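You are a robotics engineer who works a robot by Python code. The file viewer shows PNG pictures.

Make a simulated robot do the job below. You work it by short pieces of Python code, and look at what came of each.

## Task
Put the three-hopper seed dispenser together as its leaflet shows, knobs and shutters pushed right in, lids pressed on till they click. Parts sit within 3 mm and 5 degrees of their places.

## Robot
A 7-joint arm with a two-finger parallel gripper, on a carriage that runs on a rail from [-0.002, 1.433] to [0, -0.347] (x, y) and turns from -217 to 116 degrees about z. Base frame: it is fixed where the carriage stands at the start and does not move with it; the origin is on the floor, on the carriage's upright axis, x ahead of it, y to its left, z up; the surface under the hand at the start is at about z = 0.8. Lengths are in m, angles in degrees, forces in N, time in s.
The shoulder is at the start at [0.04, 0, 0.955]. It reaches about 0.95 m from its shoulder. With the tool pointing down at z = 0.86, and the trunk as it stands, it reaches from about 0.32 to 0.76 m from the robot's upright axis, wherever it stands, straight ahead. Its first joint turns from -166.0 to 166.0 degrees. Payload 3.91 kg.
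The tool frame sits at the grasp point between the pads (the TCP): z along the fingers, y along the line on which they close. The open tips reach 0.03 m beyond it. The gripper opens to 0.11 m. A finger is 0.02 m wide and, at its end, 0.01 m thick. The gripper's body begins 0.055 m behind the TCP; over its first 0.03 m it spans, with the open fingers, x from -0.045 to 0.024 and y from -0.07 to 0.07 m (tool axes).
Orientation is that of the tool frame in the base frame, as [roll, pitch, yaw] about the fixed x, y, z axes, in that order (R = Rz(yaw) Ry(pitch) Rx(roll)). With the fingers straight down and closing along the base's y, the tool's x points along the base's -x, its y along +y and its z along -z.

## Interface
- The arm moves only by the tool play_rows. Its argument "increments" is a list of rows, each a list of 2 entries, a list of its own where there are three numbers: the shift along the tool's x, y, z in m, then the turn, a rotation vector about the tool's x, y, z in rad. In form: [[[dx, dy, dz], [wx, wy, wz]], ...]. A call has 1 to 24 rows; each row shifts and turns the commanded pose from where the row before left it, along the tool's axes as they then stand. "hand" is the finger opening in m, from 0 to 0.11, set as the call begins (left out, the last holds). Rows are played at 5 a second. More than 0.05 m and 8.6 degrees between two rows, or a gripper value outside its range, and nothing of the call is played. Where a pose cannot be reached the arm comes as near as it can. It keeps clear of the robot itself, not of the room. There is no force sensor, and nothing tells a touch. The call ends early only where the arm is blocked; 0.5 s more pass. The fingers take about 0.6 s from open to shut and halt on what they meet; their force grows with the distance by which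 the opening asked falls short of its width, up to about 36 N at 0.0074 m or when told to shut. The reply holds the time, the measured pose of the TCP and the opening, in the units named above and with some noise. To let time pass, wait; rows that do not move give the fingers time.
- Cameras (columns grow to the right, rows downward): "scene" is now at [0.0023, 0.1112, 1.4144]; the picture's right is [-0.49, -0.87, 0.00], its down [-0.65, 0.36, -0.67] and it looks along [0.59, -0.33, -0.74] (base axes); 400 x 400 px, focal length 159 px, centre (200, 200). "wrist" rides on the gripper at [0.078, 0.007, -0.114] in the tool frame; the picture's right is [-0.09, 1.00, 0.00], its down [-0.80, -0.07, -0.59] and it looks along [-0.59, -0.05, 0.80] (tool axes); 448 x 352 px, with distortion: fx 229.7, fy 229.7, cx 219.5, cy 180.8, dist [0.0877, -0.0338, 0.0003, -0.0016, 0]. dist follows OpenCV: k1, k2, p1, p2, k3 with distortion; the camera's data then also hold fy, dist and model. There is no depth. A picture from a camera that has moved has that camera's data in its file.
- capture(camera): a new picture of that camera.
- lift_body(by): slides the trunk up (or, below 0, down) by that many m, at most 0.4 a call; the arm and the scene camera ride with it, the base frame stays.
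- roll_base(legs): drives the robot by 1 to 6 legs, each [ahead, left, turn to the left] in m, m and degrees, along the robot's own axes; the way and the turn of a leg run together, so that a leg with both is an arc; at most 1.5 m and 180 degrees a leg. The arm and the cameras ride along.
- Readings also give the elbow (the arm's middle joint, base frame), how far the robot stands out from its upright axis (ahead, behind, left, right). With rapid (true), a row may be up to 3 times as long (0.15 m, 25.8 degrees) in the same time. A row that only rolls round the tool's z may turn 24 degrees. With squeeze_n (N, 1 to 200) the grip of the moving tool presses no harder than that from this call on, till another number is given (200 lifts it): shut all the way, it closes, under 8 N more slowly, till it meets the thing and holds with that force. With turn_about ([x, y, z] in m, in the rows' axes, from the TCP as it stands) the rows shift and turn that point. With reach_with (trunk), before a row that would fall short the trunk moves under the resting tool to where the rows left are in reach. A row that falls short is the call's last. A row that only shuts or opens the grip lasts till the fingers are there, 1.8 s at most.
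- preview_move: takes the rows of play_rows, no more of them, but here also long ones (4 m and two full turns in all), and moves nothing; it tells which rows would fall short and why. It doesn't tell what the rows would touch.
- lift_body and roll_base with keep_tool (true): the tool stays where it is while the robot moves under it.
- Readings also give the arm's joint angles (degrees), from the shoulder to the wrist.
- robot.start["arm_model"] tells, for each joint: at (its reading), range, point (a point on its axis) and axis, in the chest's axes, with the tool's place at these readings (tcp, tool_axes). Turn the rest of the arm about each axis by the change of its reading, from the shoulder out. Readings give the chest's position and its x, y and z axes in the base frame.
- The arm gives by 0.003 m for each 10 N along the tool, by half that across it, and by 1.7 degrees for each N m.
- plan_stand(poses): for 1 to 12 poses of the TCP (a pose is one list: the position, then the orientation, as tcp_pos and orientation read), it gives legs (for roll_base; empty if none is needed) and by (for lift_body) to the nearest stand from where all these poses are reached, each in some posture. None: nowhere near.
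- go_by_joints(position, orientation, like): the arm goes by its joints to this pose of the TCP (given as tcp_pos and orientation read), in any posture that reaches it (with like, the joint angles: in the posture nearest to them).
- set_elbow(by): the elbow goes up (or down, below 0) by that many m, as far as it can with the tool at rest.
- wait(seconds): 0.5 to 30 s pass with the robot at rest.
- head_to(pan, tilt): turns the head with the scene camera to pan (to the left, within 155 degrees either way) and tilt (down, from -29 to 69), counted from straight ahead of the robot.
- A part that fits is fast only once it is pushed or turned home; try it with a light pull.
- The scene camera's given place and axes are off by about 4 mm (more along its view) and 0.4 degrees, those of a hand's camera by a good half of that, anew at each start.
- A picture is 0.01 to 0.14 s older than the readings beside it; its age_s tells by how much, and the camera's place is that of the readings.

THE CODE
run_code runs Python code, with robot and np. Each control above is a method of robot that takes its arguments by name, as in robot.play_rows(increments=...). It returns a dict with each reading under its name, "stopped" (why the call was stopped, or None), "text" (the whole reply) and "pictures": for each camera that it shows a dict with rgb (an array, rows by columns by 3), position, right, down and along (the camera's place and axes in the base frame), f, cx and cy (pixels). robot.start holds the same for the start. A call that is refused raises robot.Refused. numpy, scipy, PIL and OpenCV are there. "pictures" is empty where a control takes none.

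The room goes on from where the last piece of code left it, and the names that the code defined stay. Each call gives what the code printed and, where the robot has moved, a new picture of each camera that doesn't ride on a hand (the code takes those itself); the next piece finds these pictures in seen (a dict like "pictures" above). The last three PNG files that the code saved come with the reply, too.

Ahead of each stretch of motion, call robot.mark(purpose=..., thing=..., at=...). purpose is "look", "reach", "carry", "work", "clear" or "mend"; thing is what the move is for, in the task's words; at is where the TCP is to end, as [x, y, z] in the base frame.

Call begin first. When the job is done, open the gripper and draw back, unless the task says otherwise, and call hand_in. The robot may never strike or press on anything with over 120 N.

Request:
begin()

```text
The code runs in /workdir/runs/start0.
clock: 0.0
tcp_pos: [0.4509, -0.0245, 1.1031]
orientation: [-180.0, 0.0, -180.0]
opening: 0.1098
joint angles: [-2.7, 1.9, -6.4, 98.3, 0.2, 79.8, -3.7]
elbow: [0.0914, -0.0026, 1.3378]
trunk travel left (down, up): [-0.4, 0.19]
robot x, y, heading: [0.0009, -0.0024, 0.3]
stands out: [0.495, 0.209, 1.643, 0.557]
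chest position: [0.0007, -0.0003, 0.955]
chest axes: [[1.0, 0.0, 0.0], [0.0, 1.0, 0.0], [0.0, 0.0, 1.0]]
head pan, tilt: [-29.0, 47.7]
at 0 s; pictures: scene
```

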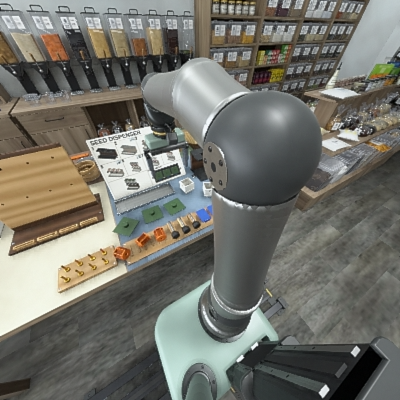

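```python
import numpy as np, cv2, os
from PIL import Image
print(robot.start.keys())
for k,v in robot.start.items():
    if k not in ('pictures',): print(k, v)
r=robot.capture(camera='wrist')
print(r['text'])
p=r['pictures']['wrist']
print({k:v for k,v in p.items() if k!='rgb'})
Image.fromarray(p['rgb']).resize((448*3,352*3),Image.LANCZOS).save('w0.png')
r=robot.capture(camera='scene')
s=r['pictures']['scene']
print({k:v for k,v in s.items() if k!='rgb'})
Image.fromarray(s['rgb']).resize((1200,1200),Image.LANCZOS).save('s0.png')
print(os.getcwd())
```

```text
dict_keys(['stopped', 'text', 'clock', 'tcp_pos', 'orientation', 'opening', 'joint angles', 'elbow', 'trunk travel left (down, up)', 'robot x, y, heading', 'stands out', 'chest position', 'chest axes', 'head pan, tilt', 'pictures', 'arm_model'])
stopped None
text clock: 0.0
tcp_pos: [0.4509, -0.0245, 1.1031]
orientation: [-180.0, 0.0, -180.0]
opening: 0.1098
joint angles: [-2.7, 1.9, -6.4, 98.3, 0.2, 79.8, -3.7]
elbow: [0.0914, -0.0026, 1.3378]
trunk travel left (down, up): [-0.4, 0.19]
robot x, y, heading: [0.0009, -0.0024, 0.3]
stands out: [0.495, 0.209, 1.643, 0.557]
chest position: [0.0007, -0.0003, 0.955]
chest axes: [[1.0, 0.0, 0.0], [0.0, 1.0, 0.0], [0.0, 0.0, 1.0]]
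head pan, tilt: [-29.0, 47.7]
clock 0.0
tcp_pos [0.4509, -0.0245, 1.1031]
orientation [-180.0, 0.0, -180.0]
opening 0.1098
joint angles [-2.7, 1.9, -6.4, 98.3, 0.2, 79.8, -3.7]
elbow [0.0914, -0.0026, 1.3378]
trunk travel left (down, up) [-0.4, 0.19]
robot x, y, heading [0.0009, -0.0024, 0.3]
stands out [0.495, 0.209, 1.643, 0.557]
chest position [0.0007, -0.0003, 0.955]
chest axes [[1.0, 0.0, 0.0], [0.0, 1.0, 0.0], [0.0, 0.0, 1.0]]
head pan, tilt [-29.0, 47.7]
arm_model {'at': [-2.69, 1.85, -6.35, 98.33, 0.21, 79.84, -3.7], 'range': [[-164.0, 164.0], [-84.0, 118.0], [-147.0, 147.0], [2.0, 147.0], [-164.0, 164.0], [-115.0, 115.0], [-172.0, 172.0]], 'point': [[0.04, 0.0, -0.16], [0.04, 0.0, 0.0], [0.0437, 0.0002, 0.1139], [0.09, -0.0018, 0.3786], [0.2098, -0.0094, 0.3954], [0.4502, -0.025, 0.3522], [0.4502, -0.025, 0.2822]], 'axis': [[0.0, 0.0, -1.0], [-0.047, 0.9989, 0.0], [0.0323, 0.0015, 0.9995], [0.0638, 0.998, -0.0036], [0.9822, -0.0634, -0.1766], [0.0645, 0.9979, 0.0001], [-0.0002, 0.0001, -1.0]], 'slides': [False, False, False, False, False, False, False], 'tcp': [0.4502, -0.025, 0.1472], 'tool_axes': [[-1.0, -0.0001, 0.0002], [-0.0001, 1.0, 0.0001], [-0.0002, 0.0001, -1.0]]}
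taken
{'position': array([ 0.3724, -0.0177,  1.2168]), 'right': array([0.0882, 0.9961, 0.0012]), 'down': array([ 0.8016, -0.0718,  0.5937]), 'along': array([ 0.5914, -0.0514, -0.8047]), 'f': 229.7, 'cx': 219.5, 'cy': 180.8, 'fy': 229.7, 'dist': array([ 0.0877, -0.0338,  0.0003, -0.0016,  0.    ]), 'model': 'radial', 'age_s': 0.119}
{'position': array([0.0023, 0.1112, 1.4144]), 'right': array([-0.4852, -0.8744,  0.    ]), 'down': array([-0.6468,  0.3589, -0.6729]), 'along': array([ 0.5884, -0.3265, -0.7397]), 'f': 158.6, 'cx': 200.0, 'cy': 200.0, 'age_s': 0.104}
/workdir/runs/start0
at 0 s; pictures: w0.png, s0.png
```

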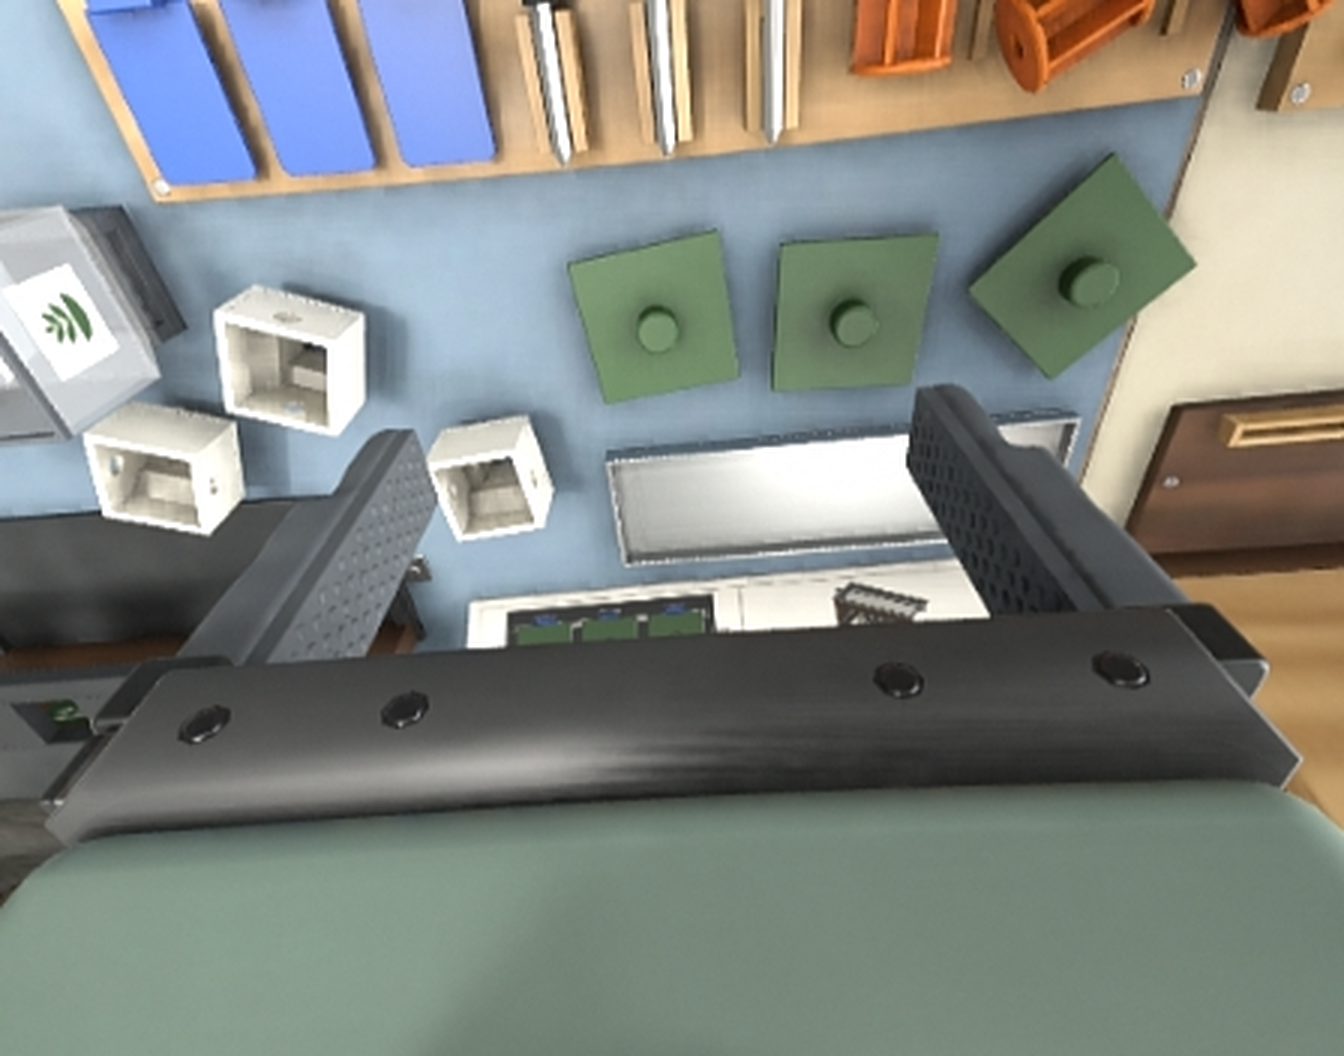

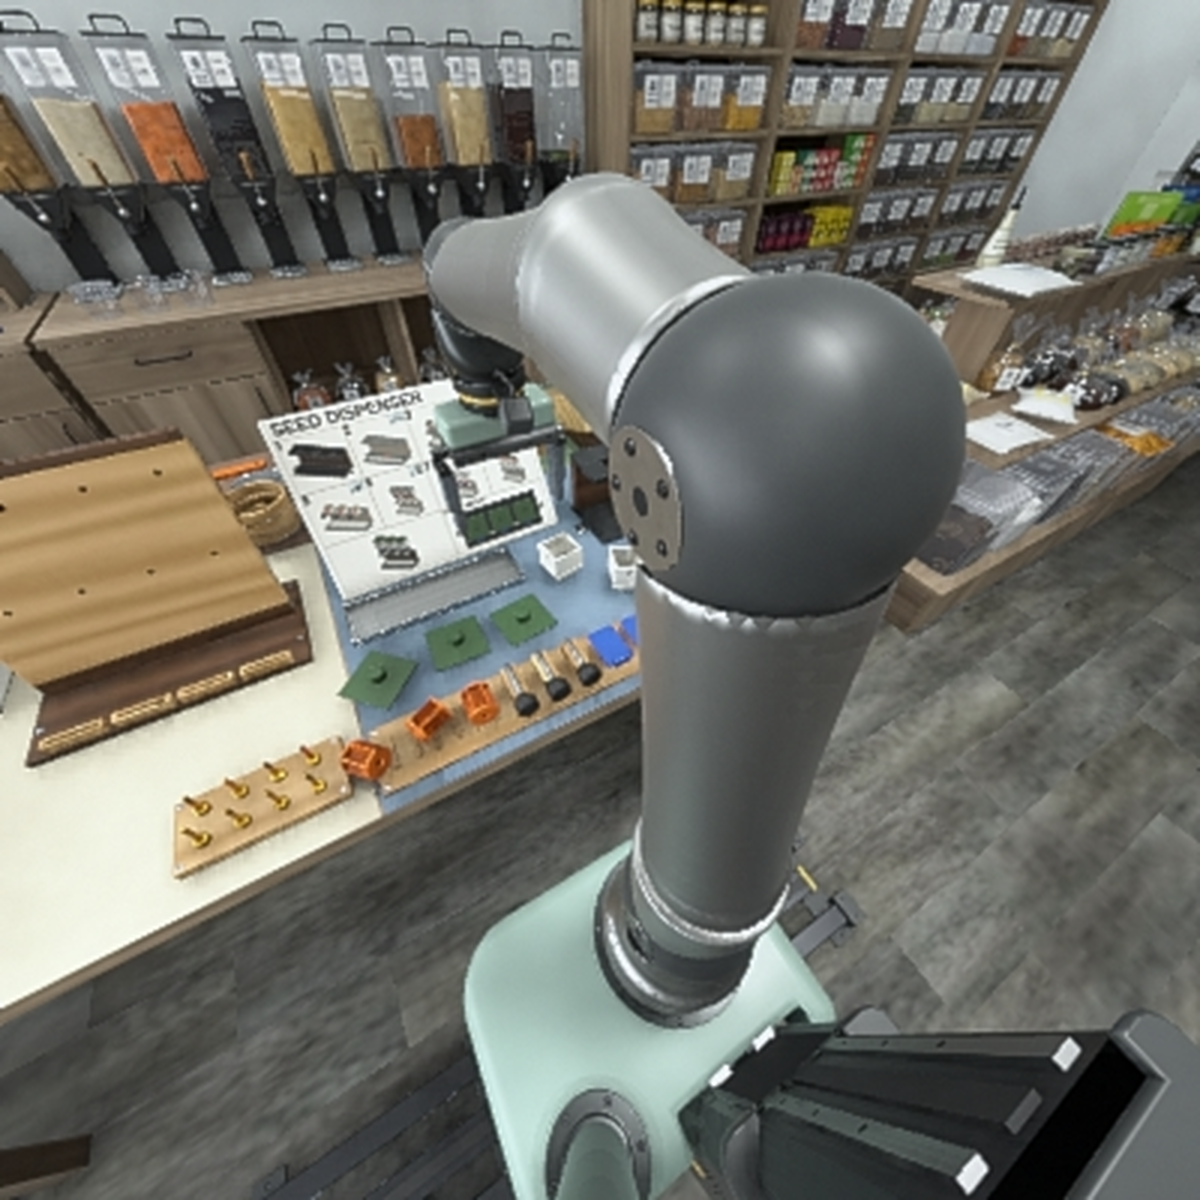

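```python
from scipy.spatial.transform import Rotation as Rot
import pickle
def Rm(o): return Rot.from_euler('xyz',o,degrees=True).as_matrix()
def proj(c,P):
    P=np.atleast_2d(np.asarray(P,float)); d=P-c['position']
    x=d@c['right']; y=d@c['down']; z=d@c['along']
    x=x/z; y=y/z
    if 'dist' in c:
        k1,k2,p1,p2,k3=c['dist']; r2=x*x+y*y
        g=1+k1*r2+k2*r2*r2+k3*r2**3
        x,y=x*g+2*p1*x*y+p2*(r2+2*x*x), y*g+p1*(r2+2*y*y)+2*p2*x*y
        bad=r2>2.2
        x=np.where(bad,99,x)
    x=np.where(z<=0,99,x)
    return np.stack([c['f']*x+c['cx'], c.get('fy',c['f'])*y+c['cy']],-1)
def ray(c,uv):
    uv=np.atleast_2d(np.asarray(uv,float))
    if 'dist' in c:
        K=np.array([[c['f'],0,c['cx']],[0,c['fy'],c['cy']],[0,0,1]])
        n=cv2.undistortPointsIter(uv.reshape(-1,1,2),K,np.array(c['dist']),None,None,(3,50,1e-9)).reshape(-1,2)
    else: n=(uv-[c['cx'],c['cy']])/c['f']
    d=n[:,:1]*c['right']+n[:,1:]*c['down']+c['along']
    return d/np.linalg.norm(d,axis=1,keepdims=True)
def onz(c,uv,z):
    d=ray(c,uv); t=(z-c['position'][2])/d[:,2]
    return c['position']+d*t[:,None]
def tri(obs):
    A=np.zeros((3,3));b=np.zeros(3)
    for c,uv in obs:
        d=ray(c,uv)[0]; M=np.eye(3)-np.outer(d,d); A+=M; b+=M@c['position']
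    P=np.linalg.solve(A,b)
    return P,[float(np.linalg.norm(proj(c,P)[0]-uv)) for c,uv in obs]
def ortho(c,z,x0,x1,y0,y1,res=0.001,grid=0.05,name=None):
    # picture: up = +x, left = +y
    xs=np.arange(x1,x0,-res); ys=np.arange(y1,y0,-res)
    Y,X=np.meshgrid(ys,xs)
    uv=proj(c,np.stack([X.ravel(),Y.ravel(),np.full(X.size,z)],1)).reshape(*X.shape,2).astype(np.float32)
    im=cv2.remap(c['rgb'],uv[...,0],uv[...,1],cv2.INTER_CUBIC)
    im=np.ascontiguousarray(im)
    if grid:
        ov=im.copy()
        for gx in np.arange(np.ceil(x0/grid)*grid,x1,grid):
            r_=int(round((x1-gx)/res)); cv2.line(ov,(0,r_),(im.shape[1],r_),(255,255,0),1)
        for gy in np.arange(np.ceil(y0/grid)*grid,y1,grid):
            c_=int(round((y1-gy)/res)); cv2.line(ov,(c_,0),(c_,im.shape[0]),(255,255,0),1)
        im=cv2.addWeighted(ov,0.35,im,0.65,0)
        for gx in np.arange(np.ceil(x0/grid)*grid,x1,grid):
            r_=int(round((x1-gx)/res)); cv2.putText(im,'%.2f'%gx,(2,r_-2),0,0.4,(255,0,0),1)
        for gy in np.arange(np.ceil(y0/grid)*grid,y1,grid):
            c_=int(round((y1-gy)/res)); cv2.putText(im,'%.2f'%gy,(c_+2,12),0,0.4,(255,0,0),1)
    if name: Image.fromarray(im).save(name)
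    return im
def crop(c,u0,v0,u1,v1,k=6,name=None,rot=False,ticks=True):
    im=c['rgb'] if isinstance(c,dict) else c
    # pixel (u,v) centre maps to ((u-u0)*k,(v-v0)*k)
    U,V=np.meshgrid(u0+np.arange((u1-u0)*k)/k, v0+np.arange((v1-v0)*k)/k)
    o=cv2.remap(im,U.astype(np.float32),V.astype(np.float32),cv2.INTER_CUBIC)
    if rot: o=np.ascontiguousarray(o[::-1,::-1])
    elif ticks:
        st=10 if k>=5 else 20
        for u in range(int(np.ceil(u0/st)*st),u1,st):
            cv2.line(o,((u-u0)*k,0),((u-u0)*k,6),(255,0,0),1); cv2.putText(o,str(u),((u-u0)*k+2,16),0,0.35,(255,0,0),1)
        for v in range(int(np.ceil(v0/st)*st),v1,st):
            cv2.line(o,(0,(v-v0)*k),(6,(v-v0)*k),(255,0,0),1); cv2.putText(o,str(v),(8,(v-v0)*k+4),0,0.35,(255,0,0),1)
    if name: Image.fromarray(o).save(name)
    return o
W={'w0':p}; S={'s0':s}
ortho(p,0.8,0.3,0.9,-0.5,0.4,0.0008,name='a.png')
ortho(s,0.8,0.25,0.95,-0.4,0.6,0.0008,name='b.png')
crop(s,80,115,200,215,9,'c.png',ticks=False)
```

```text
at 0 s; pictures: a.png, b.png, c.png
```

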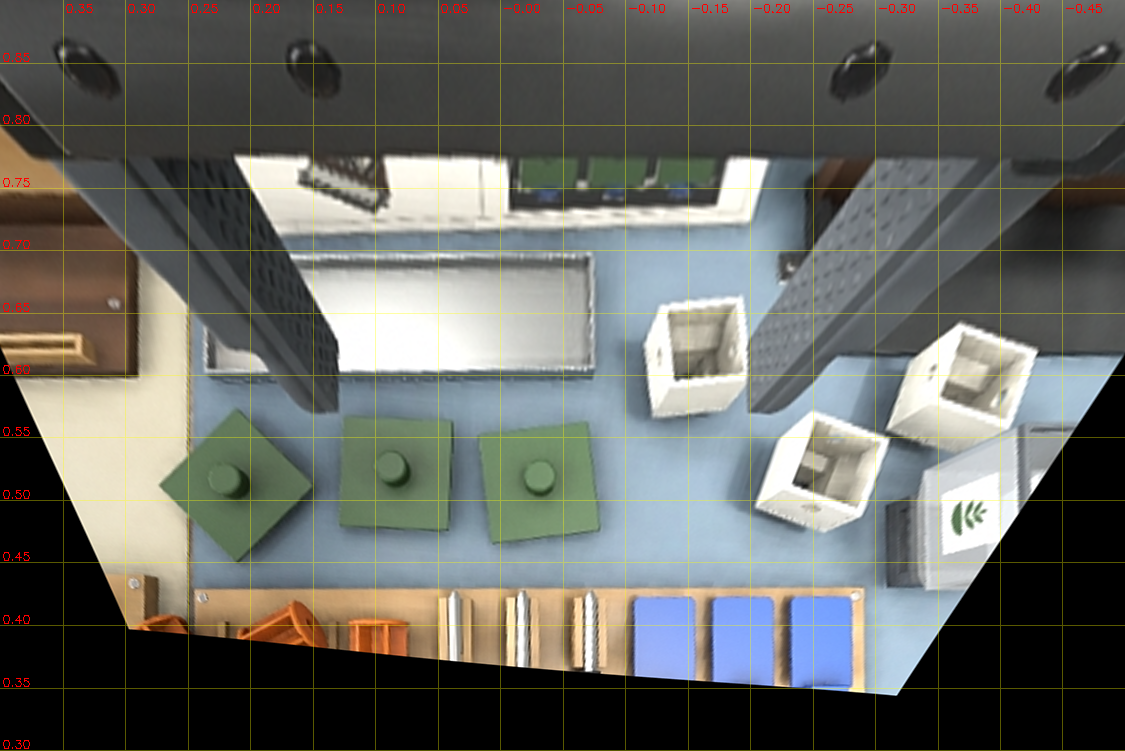

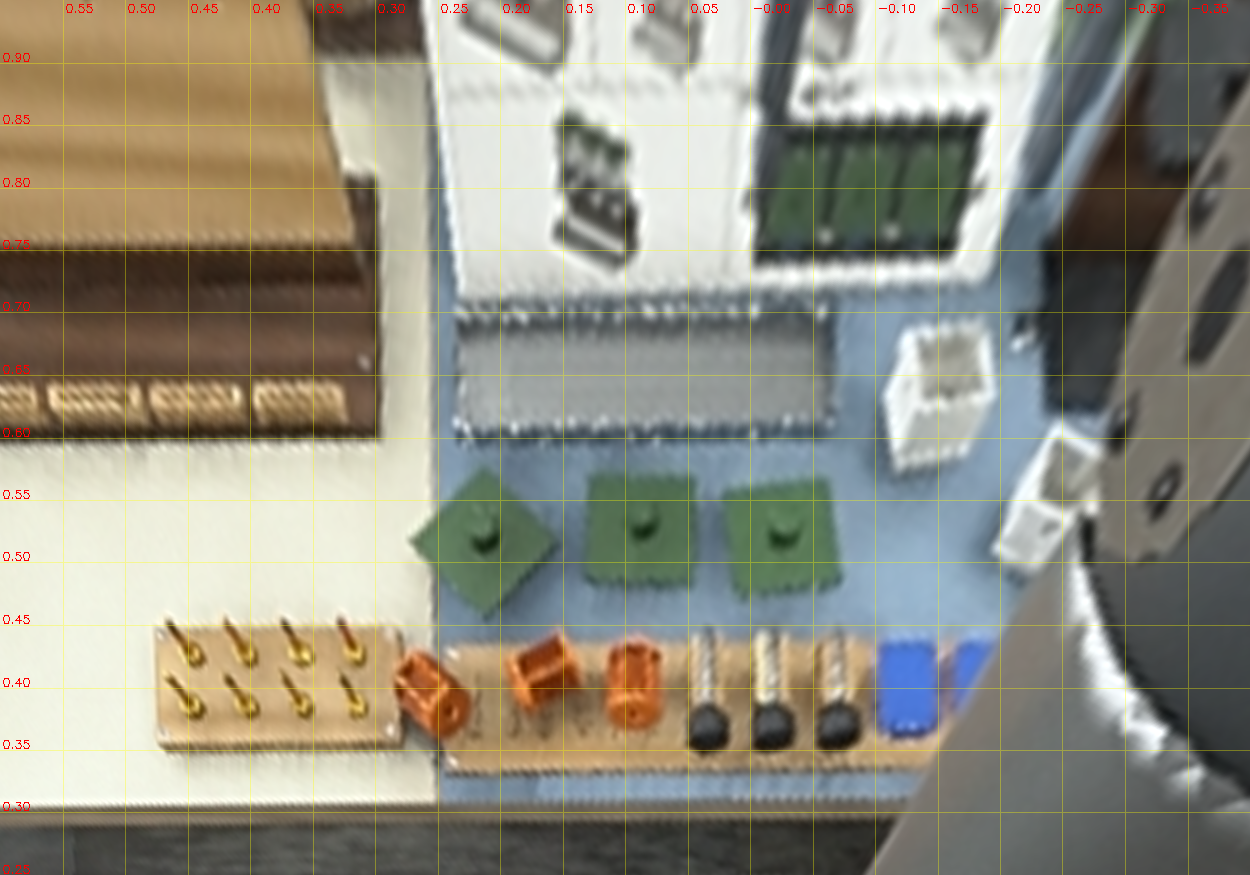

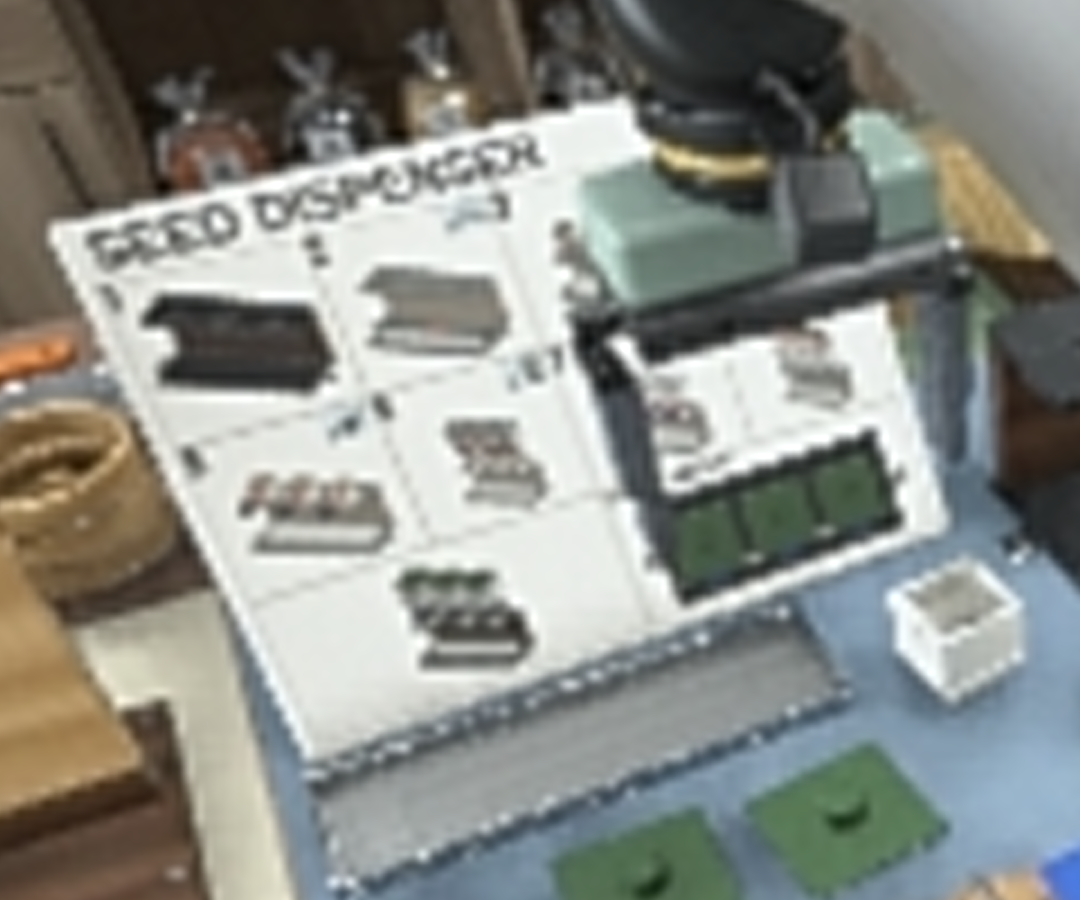

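```python
for uv in [(85.6,139.6),(114.3,200),(185.2,173.5),(149.5,126)]:
    d=ray(s,uv)[0]; t=(0.24-s['position'][1])/d[1]
    print(uv,s['position']+t*d, onz(s,uv,0.8))
print(robot.preview_move.__doc__, robot.play_rows.__doc__)
print([m for m in dir(robot) if not m.startswith('_')])
```

```text
(85.6, 139.6) [0.91309815 0.24       1.04273341] [[1.50793541 0.32411857 0.8       ]]
(114.3, 200) [0.75275251 0.24       0.76177453] [[0.70879714 0.23245595 0.8       ]]
(185.2, 173.5) [-0.31106894  0.24        1.67940343] [[ 0.72883353 -0.18741772  0.8       ]]
(149.5, 126) [-0.62197377  0.24        1.66880949] [[ 1.5099238  -0.19985254  0.8       ]]
None None
['Refused', 'start']
at 0 s; pictures: none, as the robot has not moved
```

```python
from scipy.spatial.transform import Slerp
D=np.diag([-1.,1,-1])
def Rz(a): return Rot.from_euler('z',a,degrees=True).as_matrix()
def Ry(a): return Rot.from_euler('y',a,degrees=True).as_matrix()
def Rx(a): return Rot.from_euler('x',a,degrees=True).as_matrix()
def ori(yaw=0,pitch=0,roll=0):
    # fingers down; pitch>0 leans fingertips forward (away from camera side); yaw about base z
    return Rz(yaw)@Rx(roll)@Ry(-pitch)@D
cmd={'p':np.array([0.4509,-0.0245,1.1031]),'R':D.copy()}
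last={}
def rep(r,short=False):
    global last
    last=r
    pm=np.array(r['tcp_pos']); Rmm=Rm(r['orientation'])
    e=(pm-cmd['p'])*1000; ea=np.degrees(Rot.from_matrix(Rmm@cmd['R'].T).as_rotvec())
    print('t=%.1f'%r['clock'],'tcp',pm,'err mm',e.round(1),'err deg',ea.round(1),'open',r['opening'],'stop',r['stopped'])
    if not short: print('   joints',r['joint angles'],'base',r['robot x, y, heading'],'chest z',r['chest position'][2])
def mkrows(wps,step=0.04,astep=7.5,p0=None,R0=None):
    p0=cmd['p'].copy() if p0 is None else p0; R0=cmd['R'].copy() if R0 is None else R0
    poses=[]
    pa,Ra=p0,R0
    for w in wps:
        pb=np.array(w[0],float); Rb=Ra if (len(w)<2 or w[1] is None) else w[1]
        st=w[2] if len(w)>2 else step
        rv=Rot.from_matrix(Ra.T@Rb).as_rotvec()
        n=max(1,int(np.ceil(max(np.linalg.norm(pb-pa)/st,np.degrees(np.linalg.norm(rv))/astep)-1e-6)))
        for i in range(1,n+1):
            poses.append((pa+(pb-pa)*i/n, Ra@Rot.from_rotvec(rv*i/n).as_matrix()))
        pa,Ra=pb,Rb
    rows=[]; pa,Ra=p0,R0
    for pb,Rb in poses:
        rows.append([(Ra.T@(pb-pa)).tolist(),Rot.from_matrix(Ra.T@Rb).as_rotvec().tolist()]); pa,Ra=pb,Rb
    return rows,poses
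def sync(r=None):
    r=r or last
    cmd['p']=np.array(r['tcp_pos'],float); cmd['R']=Rm(r['orientation'])
def go(wps,hand=None,step=0.04,astep=7.5,**kw):
    rows,poses=mkrows(wps,step,astep)
    for i in range(0,len(rows),24):
        a=dict(increments=rows[i:i+24],**kw)
        if hand is not None and i==0: a['hand']=hand
        r=robot.play_rows(**a)
        cmd['p'],cmd['R']=poses[min(i+24,len(rows))-1]
        rep(r)
        if r['stopped'] or np.linalg.norm(np.array(r['tcp_pos'])-cmd['p'])>0.008:
            print(r['text']); return r
    return r
def prev(wps,**k):
    rows,poses=mkrows(wps,**k)
    for i in range(0,1):
        print(len(rows),robot.preview_move(increments=rows[:24])['text'])
def cap(name,cam='wrist',n=3,save=True,k=3):
    ps=[robot.capture(camera=cam)['pictures'][cam] for i in range(n)]
    c=dict(ps[-1]); c['rgb']=np.mean([q['rgb'] for q in ps],0).round().astype(np.uint8)
    for key in ('position','right','down','along'): c[key]=np.mean([q[key] for q in ps],0)
    c['cmdp']=cmd['p'].copy(); c['cmdR']=cmd['R'].copy()
    if last: c['tcp']=np.array(last['tcp_pos']); c['R']=Rm(last['orientation'])
    (W if cam=='wrist' else S)[name]=c
    if save:
        h,w=c['rgb'].shape[:2]; crop(c,0,0,w,h if cam!='wrist' else 250,k,name+'.png')
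    return c
CAM=np.array([0.078,0.007,-0.114])
def plane(c,o,ex,ey,w,h,res,name=None):
    A,B=np.meshgrid(np.arange(0,w,res),np.arange(0,h,res))
    P=np.asarray(o)+A.ravel()[:,None]*np.asarray(ex)+B.ravel()[:,None]*np.asarray(ey)
    uv=proj(c,P).reshape(*A.shape,2).astype(np.float32)
    im=cv2.remap(c['rgb'],uv[...,0],uv[...,1],cv2.INTER_LANCZOS4)
    if name: Image.fromarray(im).save(name)
    return im
R1=ori(0,22); t1=np.array([0.60,0.02,1.07])-R1@CAM
print(t1)
prev([(t1,R1)])
robot.mark(purpose='look',thing='leaflet',at=t1.tolist())
r=go([(t1,R1)])
print(r['text'])
c=cap('w1')
a=np.radians(50); up=np.array([np.cos(a),0,np.sin(a)])
plane(c,np.array([0.715,0.25,0.8])+0.33*up,[0,-1,0],-up,0.47,0.35,0.00035,'a.png');
```

```text
[0.71502549 0.013      0.99352035]
8 every row is in reach
t=2.1 tcp [0.7144 0.0132 0.9942] err mm [-0.6  0.2  0.7] err deg [-0.2  0.1 -0.1] open 0.1098 stop None
   joints [-4.1, 33.8, -4.6, 72.7, 2.5, 51.7, -0.3] base [0.0009, -0.0024, 0.3] chest z 0.955
clock: 2.1
tcp_pos: [0.7144, 0.0132, 0.9942]
orientation: [-179.8, 21.9, -180.0]
opening: 0.1098
joint angles: [-4.1, 33.8, -4.6, 72.7, 2.5, 51.7, -0.3]
elbow: [0.282, 0.0179, 1.2519]
joints allow a turn about the tool's z of: [200.0, -200.0]
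trunk travel left (down, up): [-0.4, 0.19]
robot x, y, heading: [0.0009, -0.0024, 0.3]
stands out: [0.735, 0.209, 1.643, 0.557]
chest position: [0.0006, -0.0003, 0.955]
chest axes: [[1.0, 0.0, 0.0001], [0.0, 1.0, 0.0001], [-0.0001, -0.0001, 1.0]]
head pan, tilt: [-29.0, 47.7]
at 2 s; pictures: scene, w1.png, a.png
```

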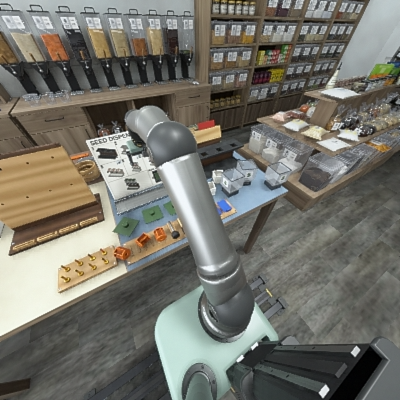

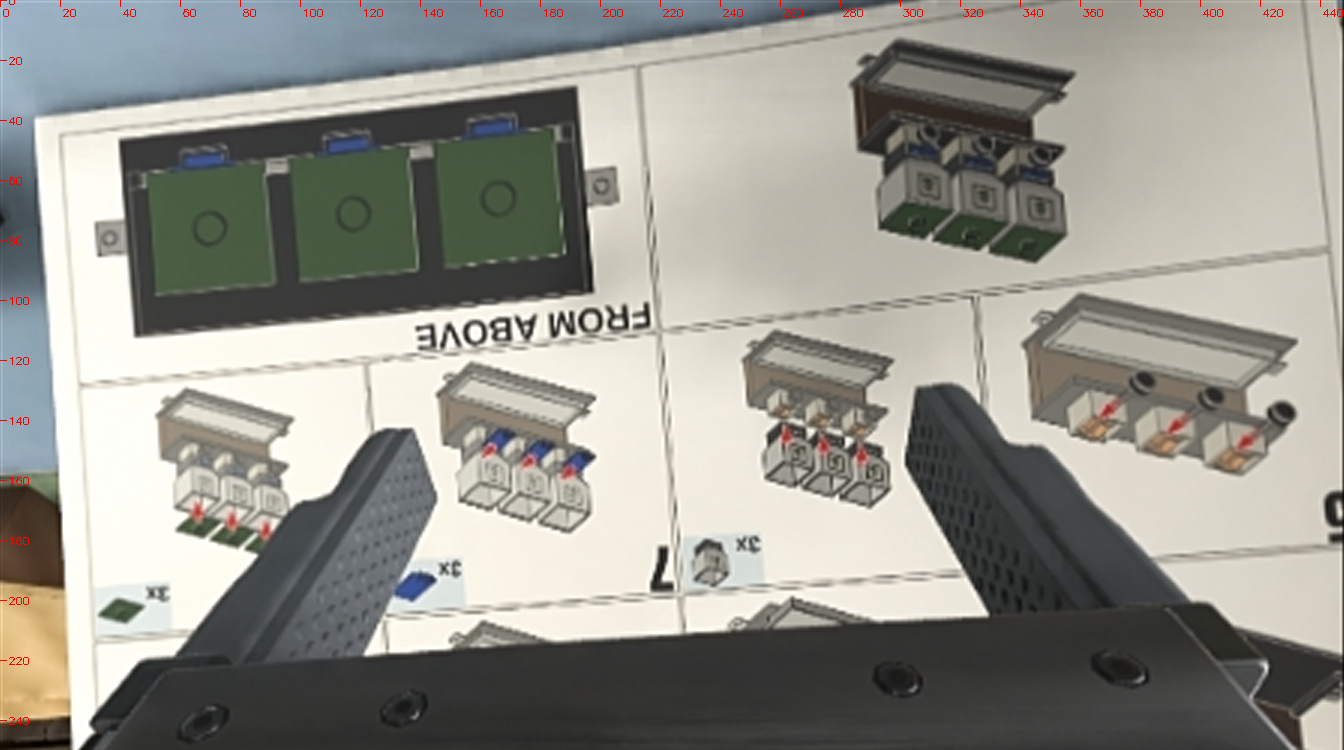

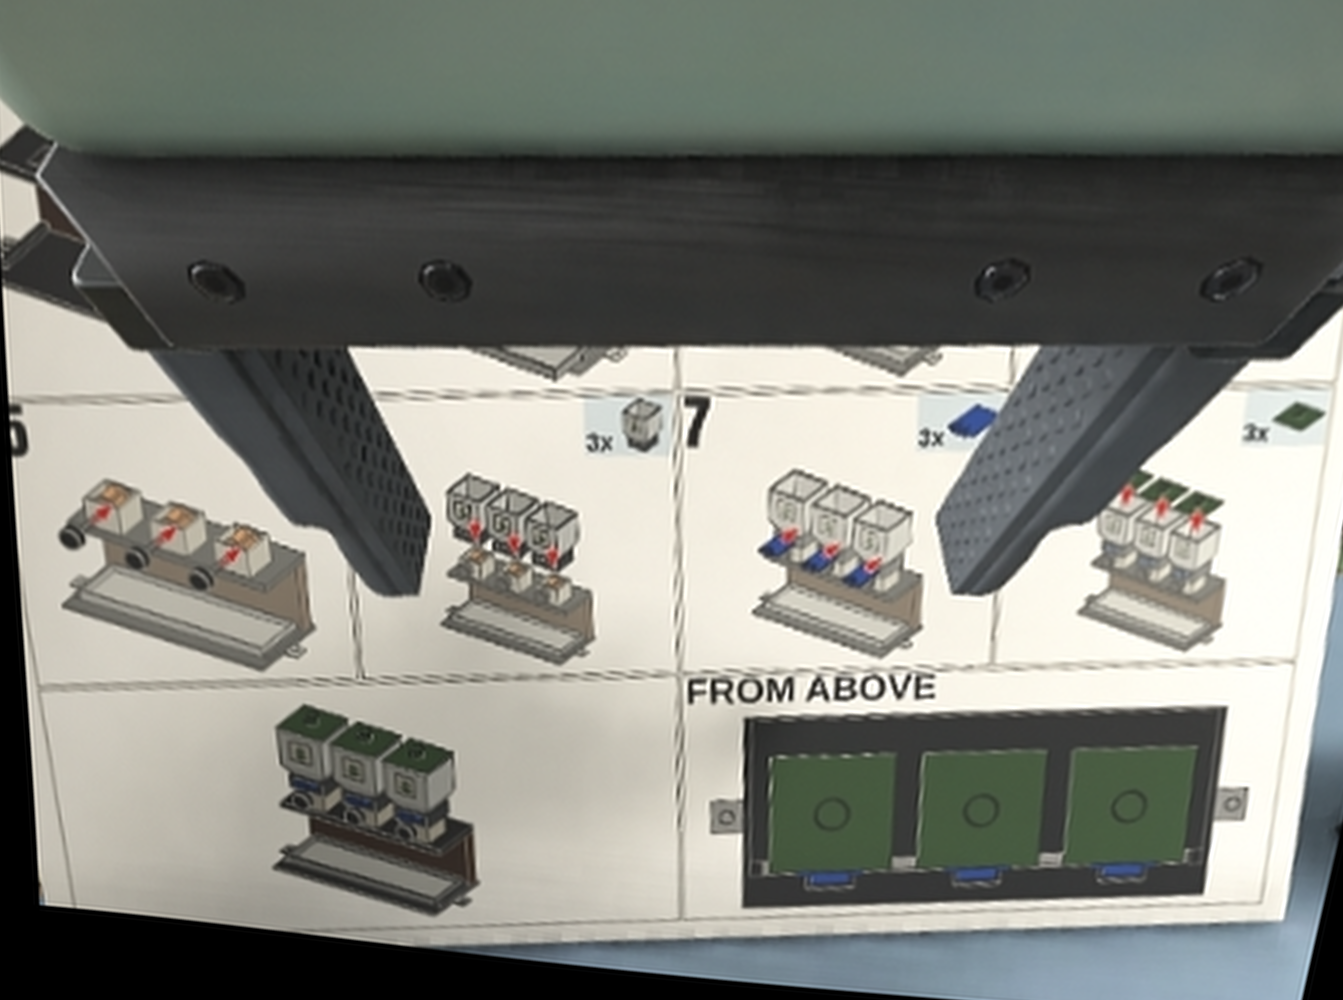

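```python
S['s1']=seen['scene']
R1=ori(0,46); t1=np.array([0.635,0.02,1.145])-R1@CAM
print(t1)
prev([(t1,R1)])
robot.mark(purpose='look',thing='leaflet',at=t1.tolist())
r=go([(t1,R1)])
c=cap('w2')
a=np.radians(59); up=np.array([np.cos(a),0,np.sin(a)])
plane(c,np.array([0.715,0.25,0.8])+0.35*up,[0,-1,0],-up,0.47,0.28,0.0003,'a.png');
```

```text
[0.77118809 0.013      1.12191745]
4 every row is in reach
t=3.5 tcp [0.7701 0.0115 1.1212] err mm [-1.1 -1.5 -0.7] err deg [-0.   0.  -0.1] open 0.1098 stop None
   joints [-4.0, 29.8, -4.6, 66.6, 2.4, 37.7, -0.2] base [0.0009, -0.0024, 0.3] chest z 0.955
at 4 s; pictures: scene, w2.png, a.png
```

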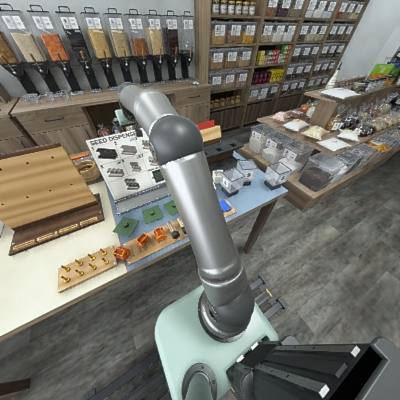

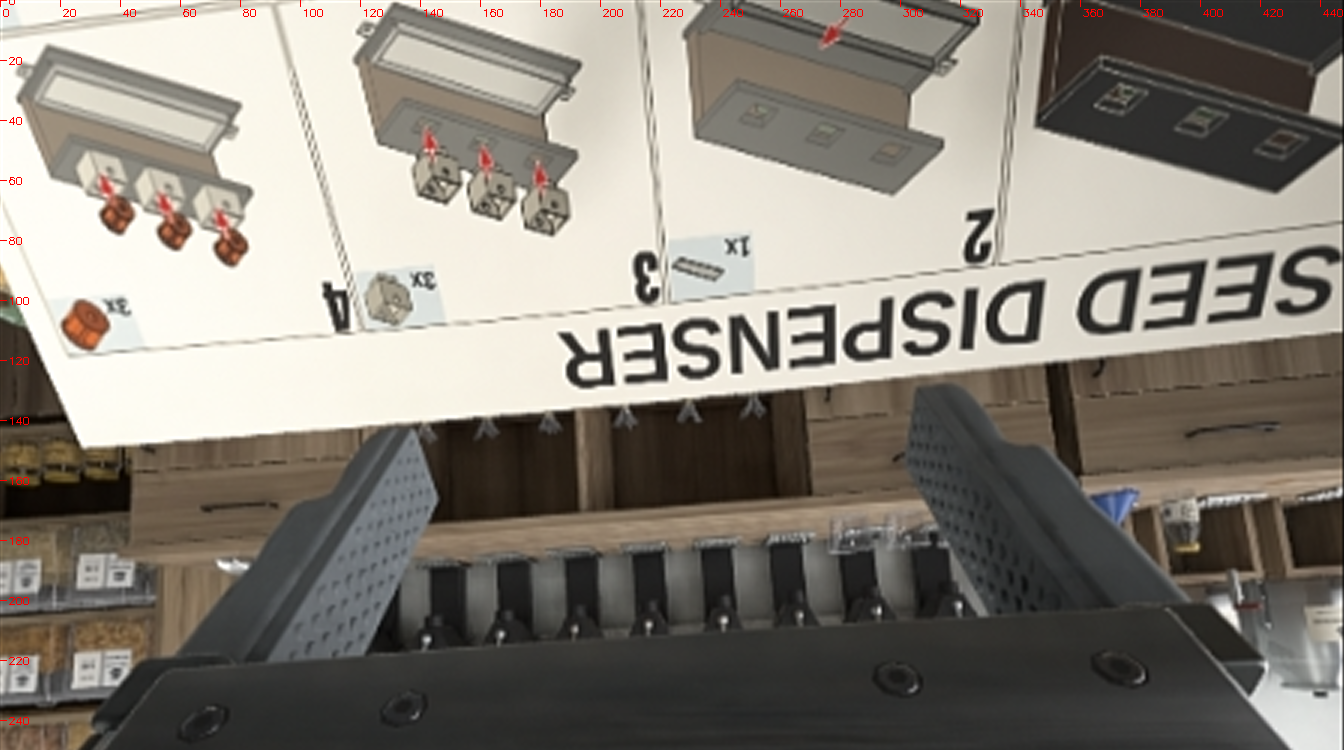

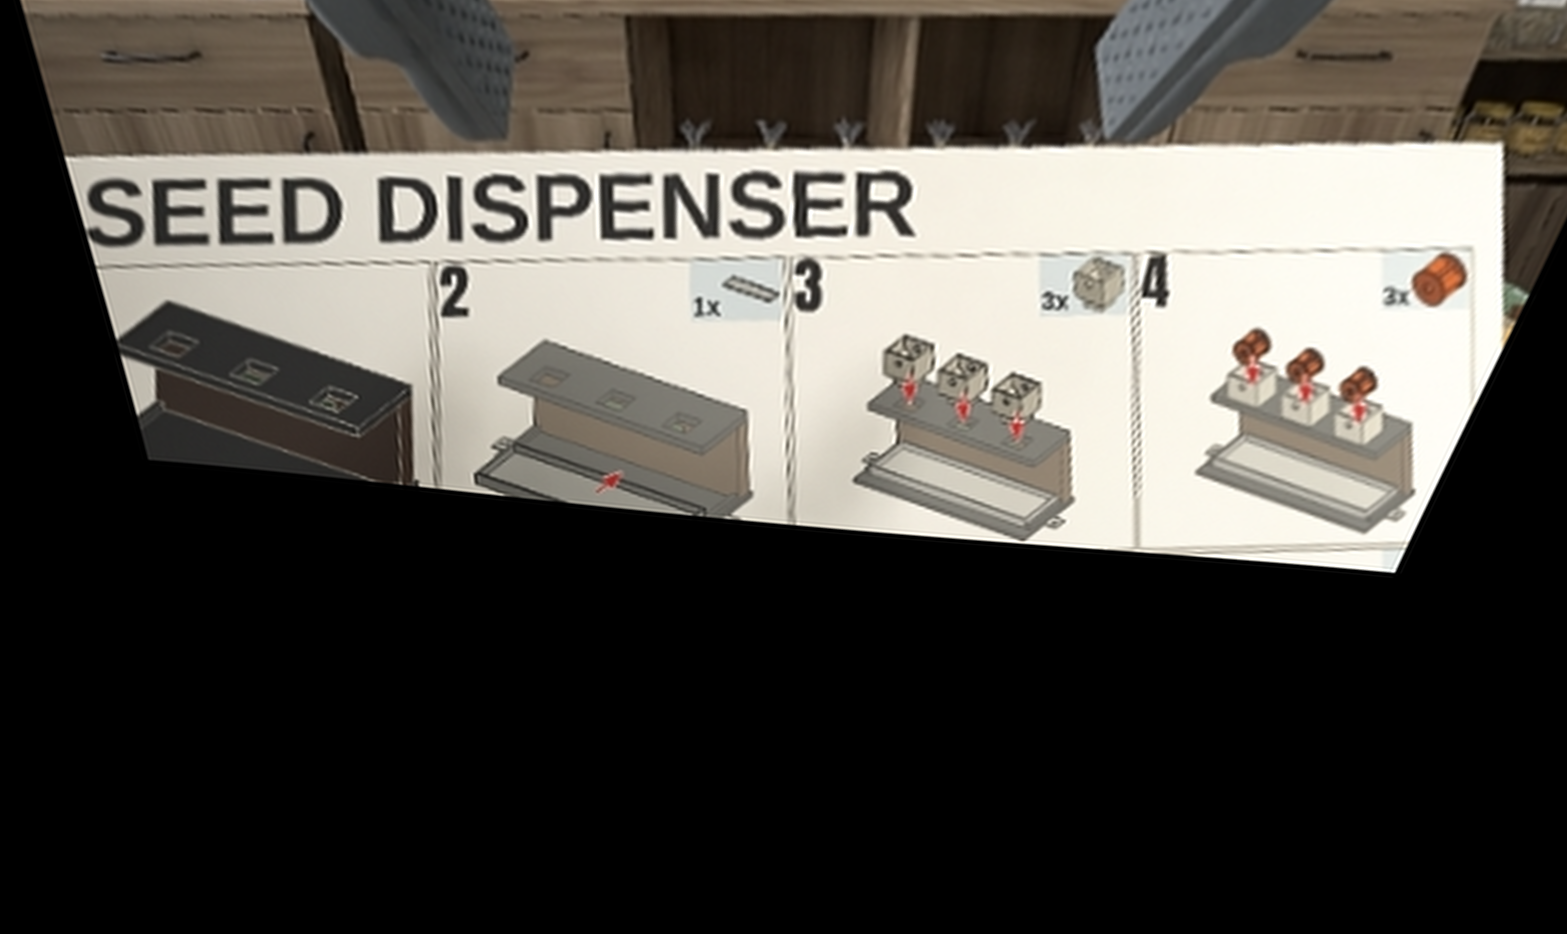

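```python
S['s2']=seen['scene']
c=cap('w2',n=12,save=False)
crop(c,0,0,220,125,7,'a.png',rot=True)
crop(W['w1'],230,5,448,175,7,'b.png',rot=True)
crop(W['w1'],20,20,240,215,7,'c.png',rot=True);
```

```text
at 4 s; pictures: a.png, b.png, c.png
```

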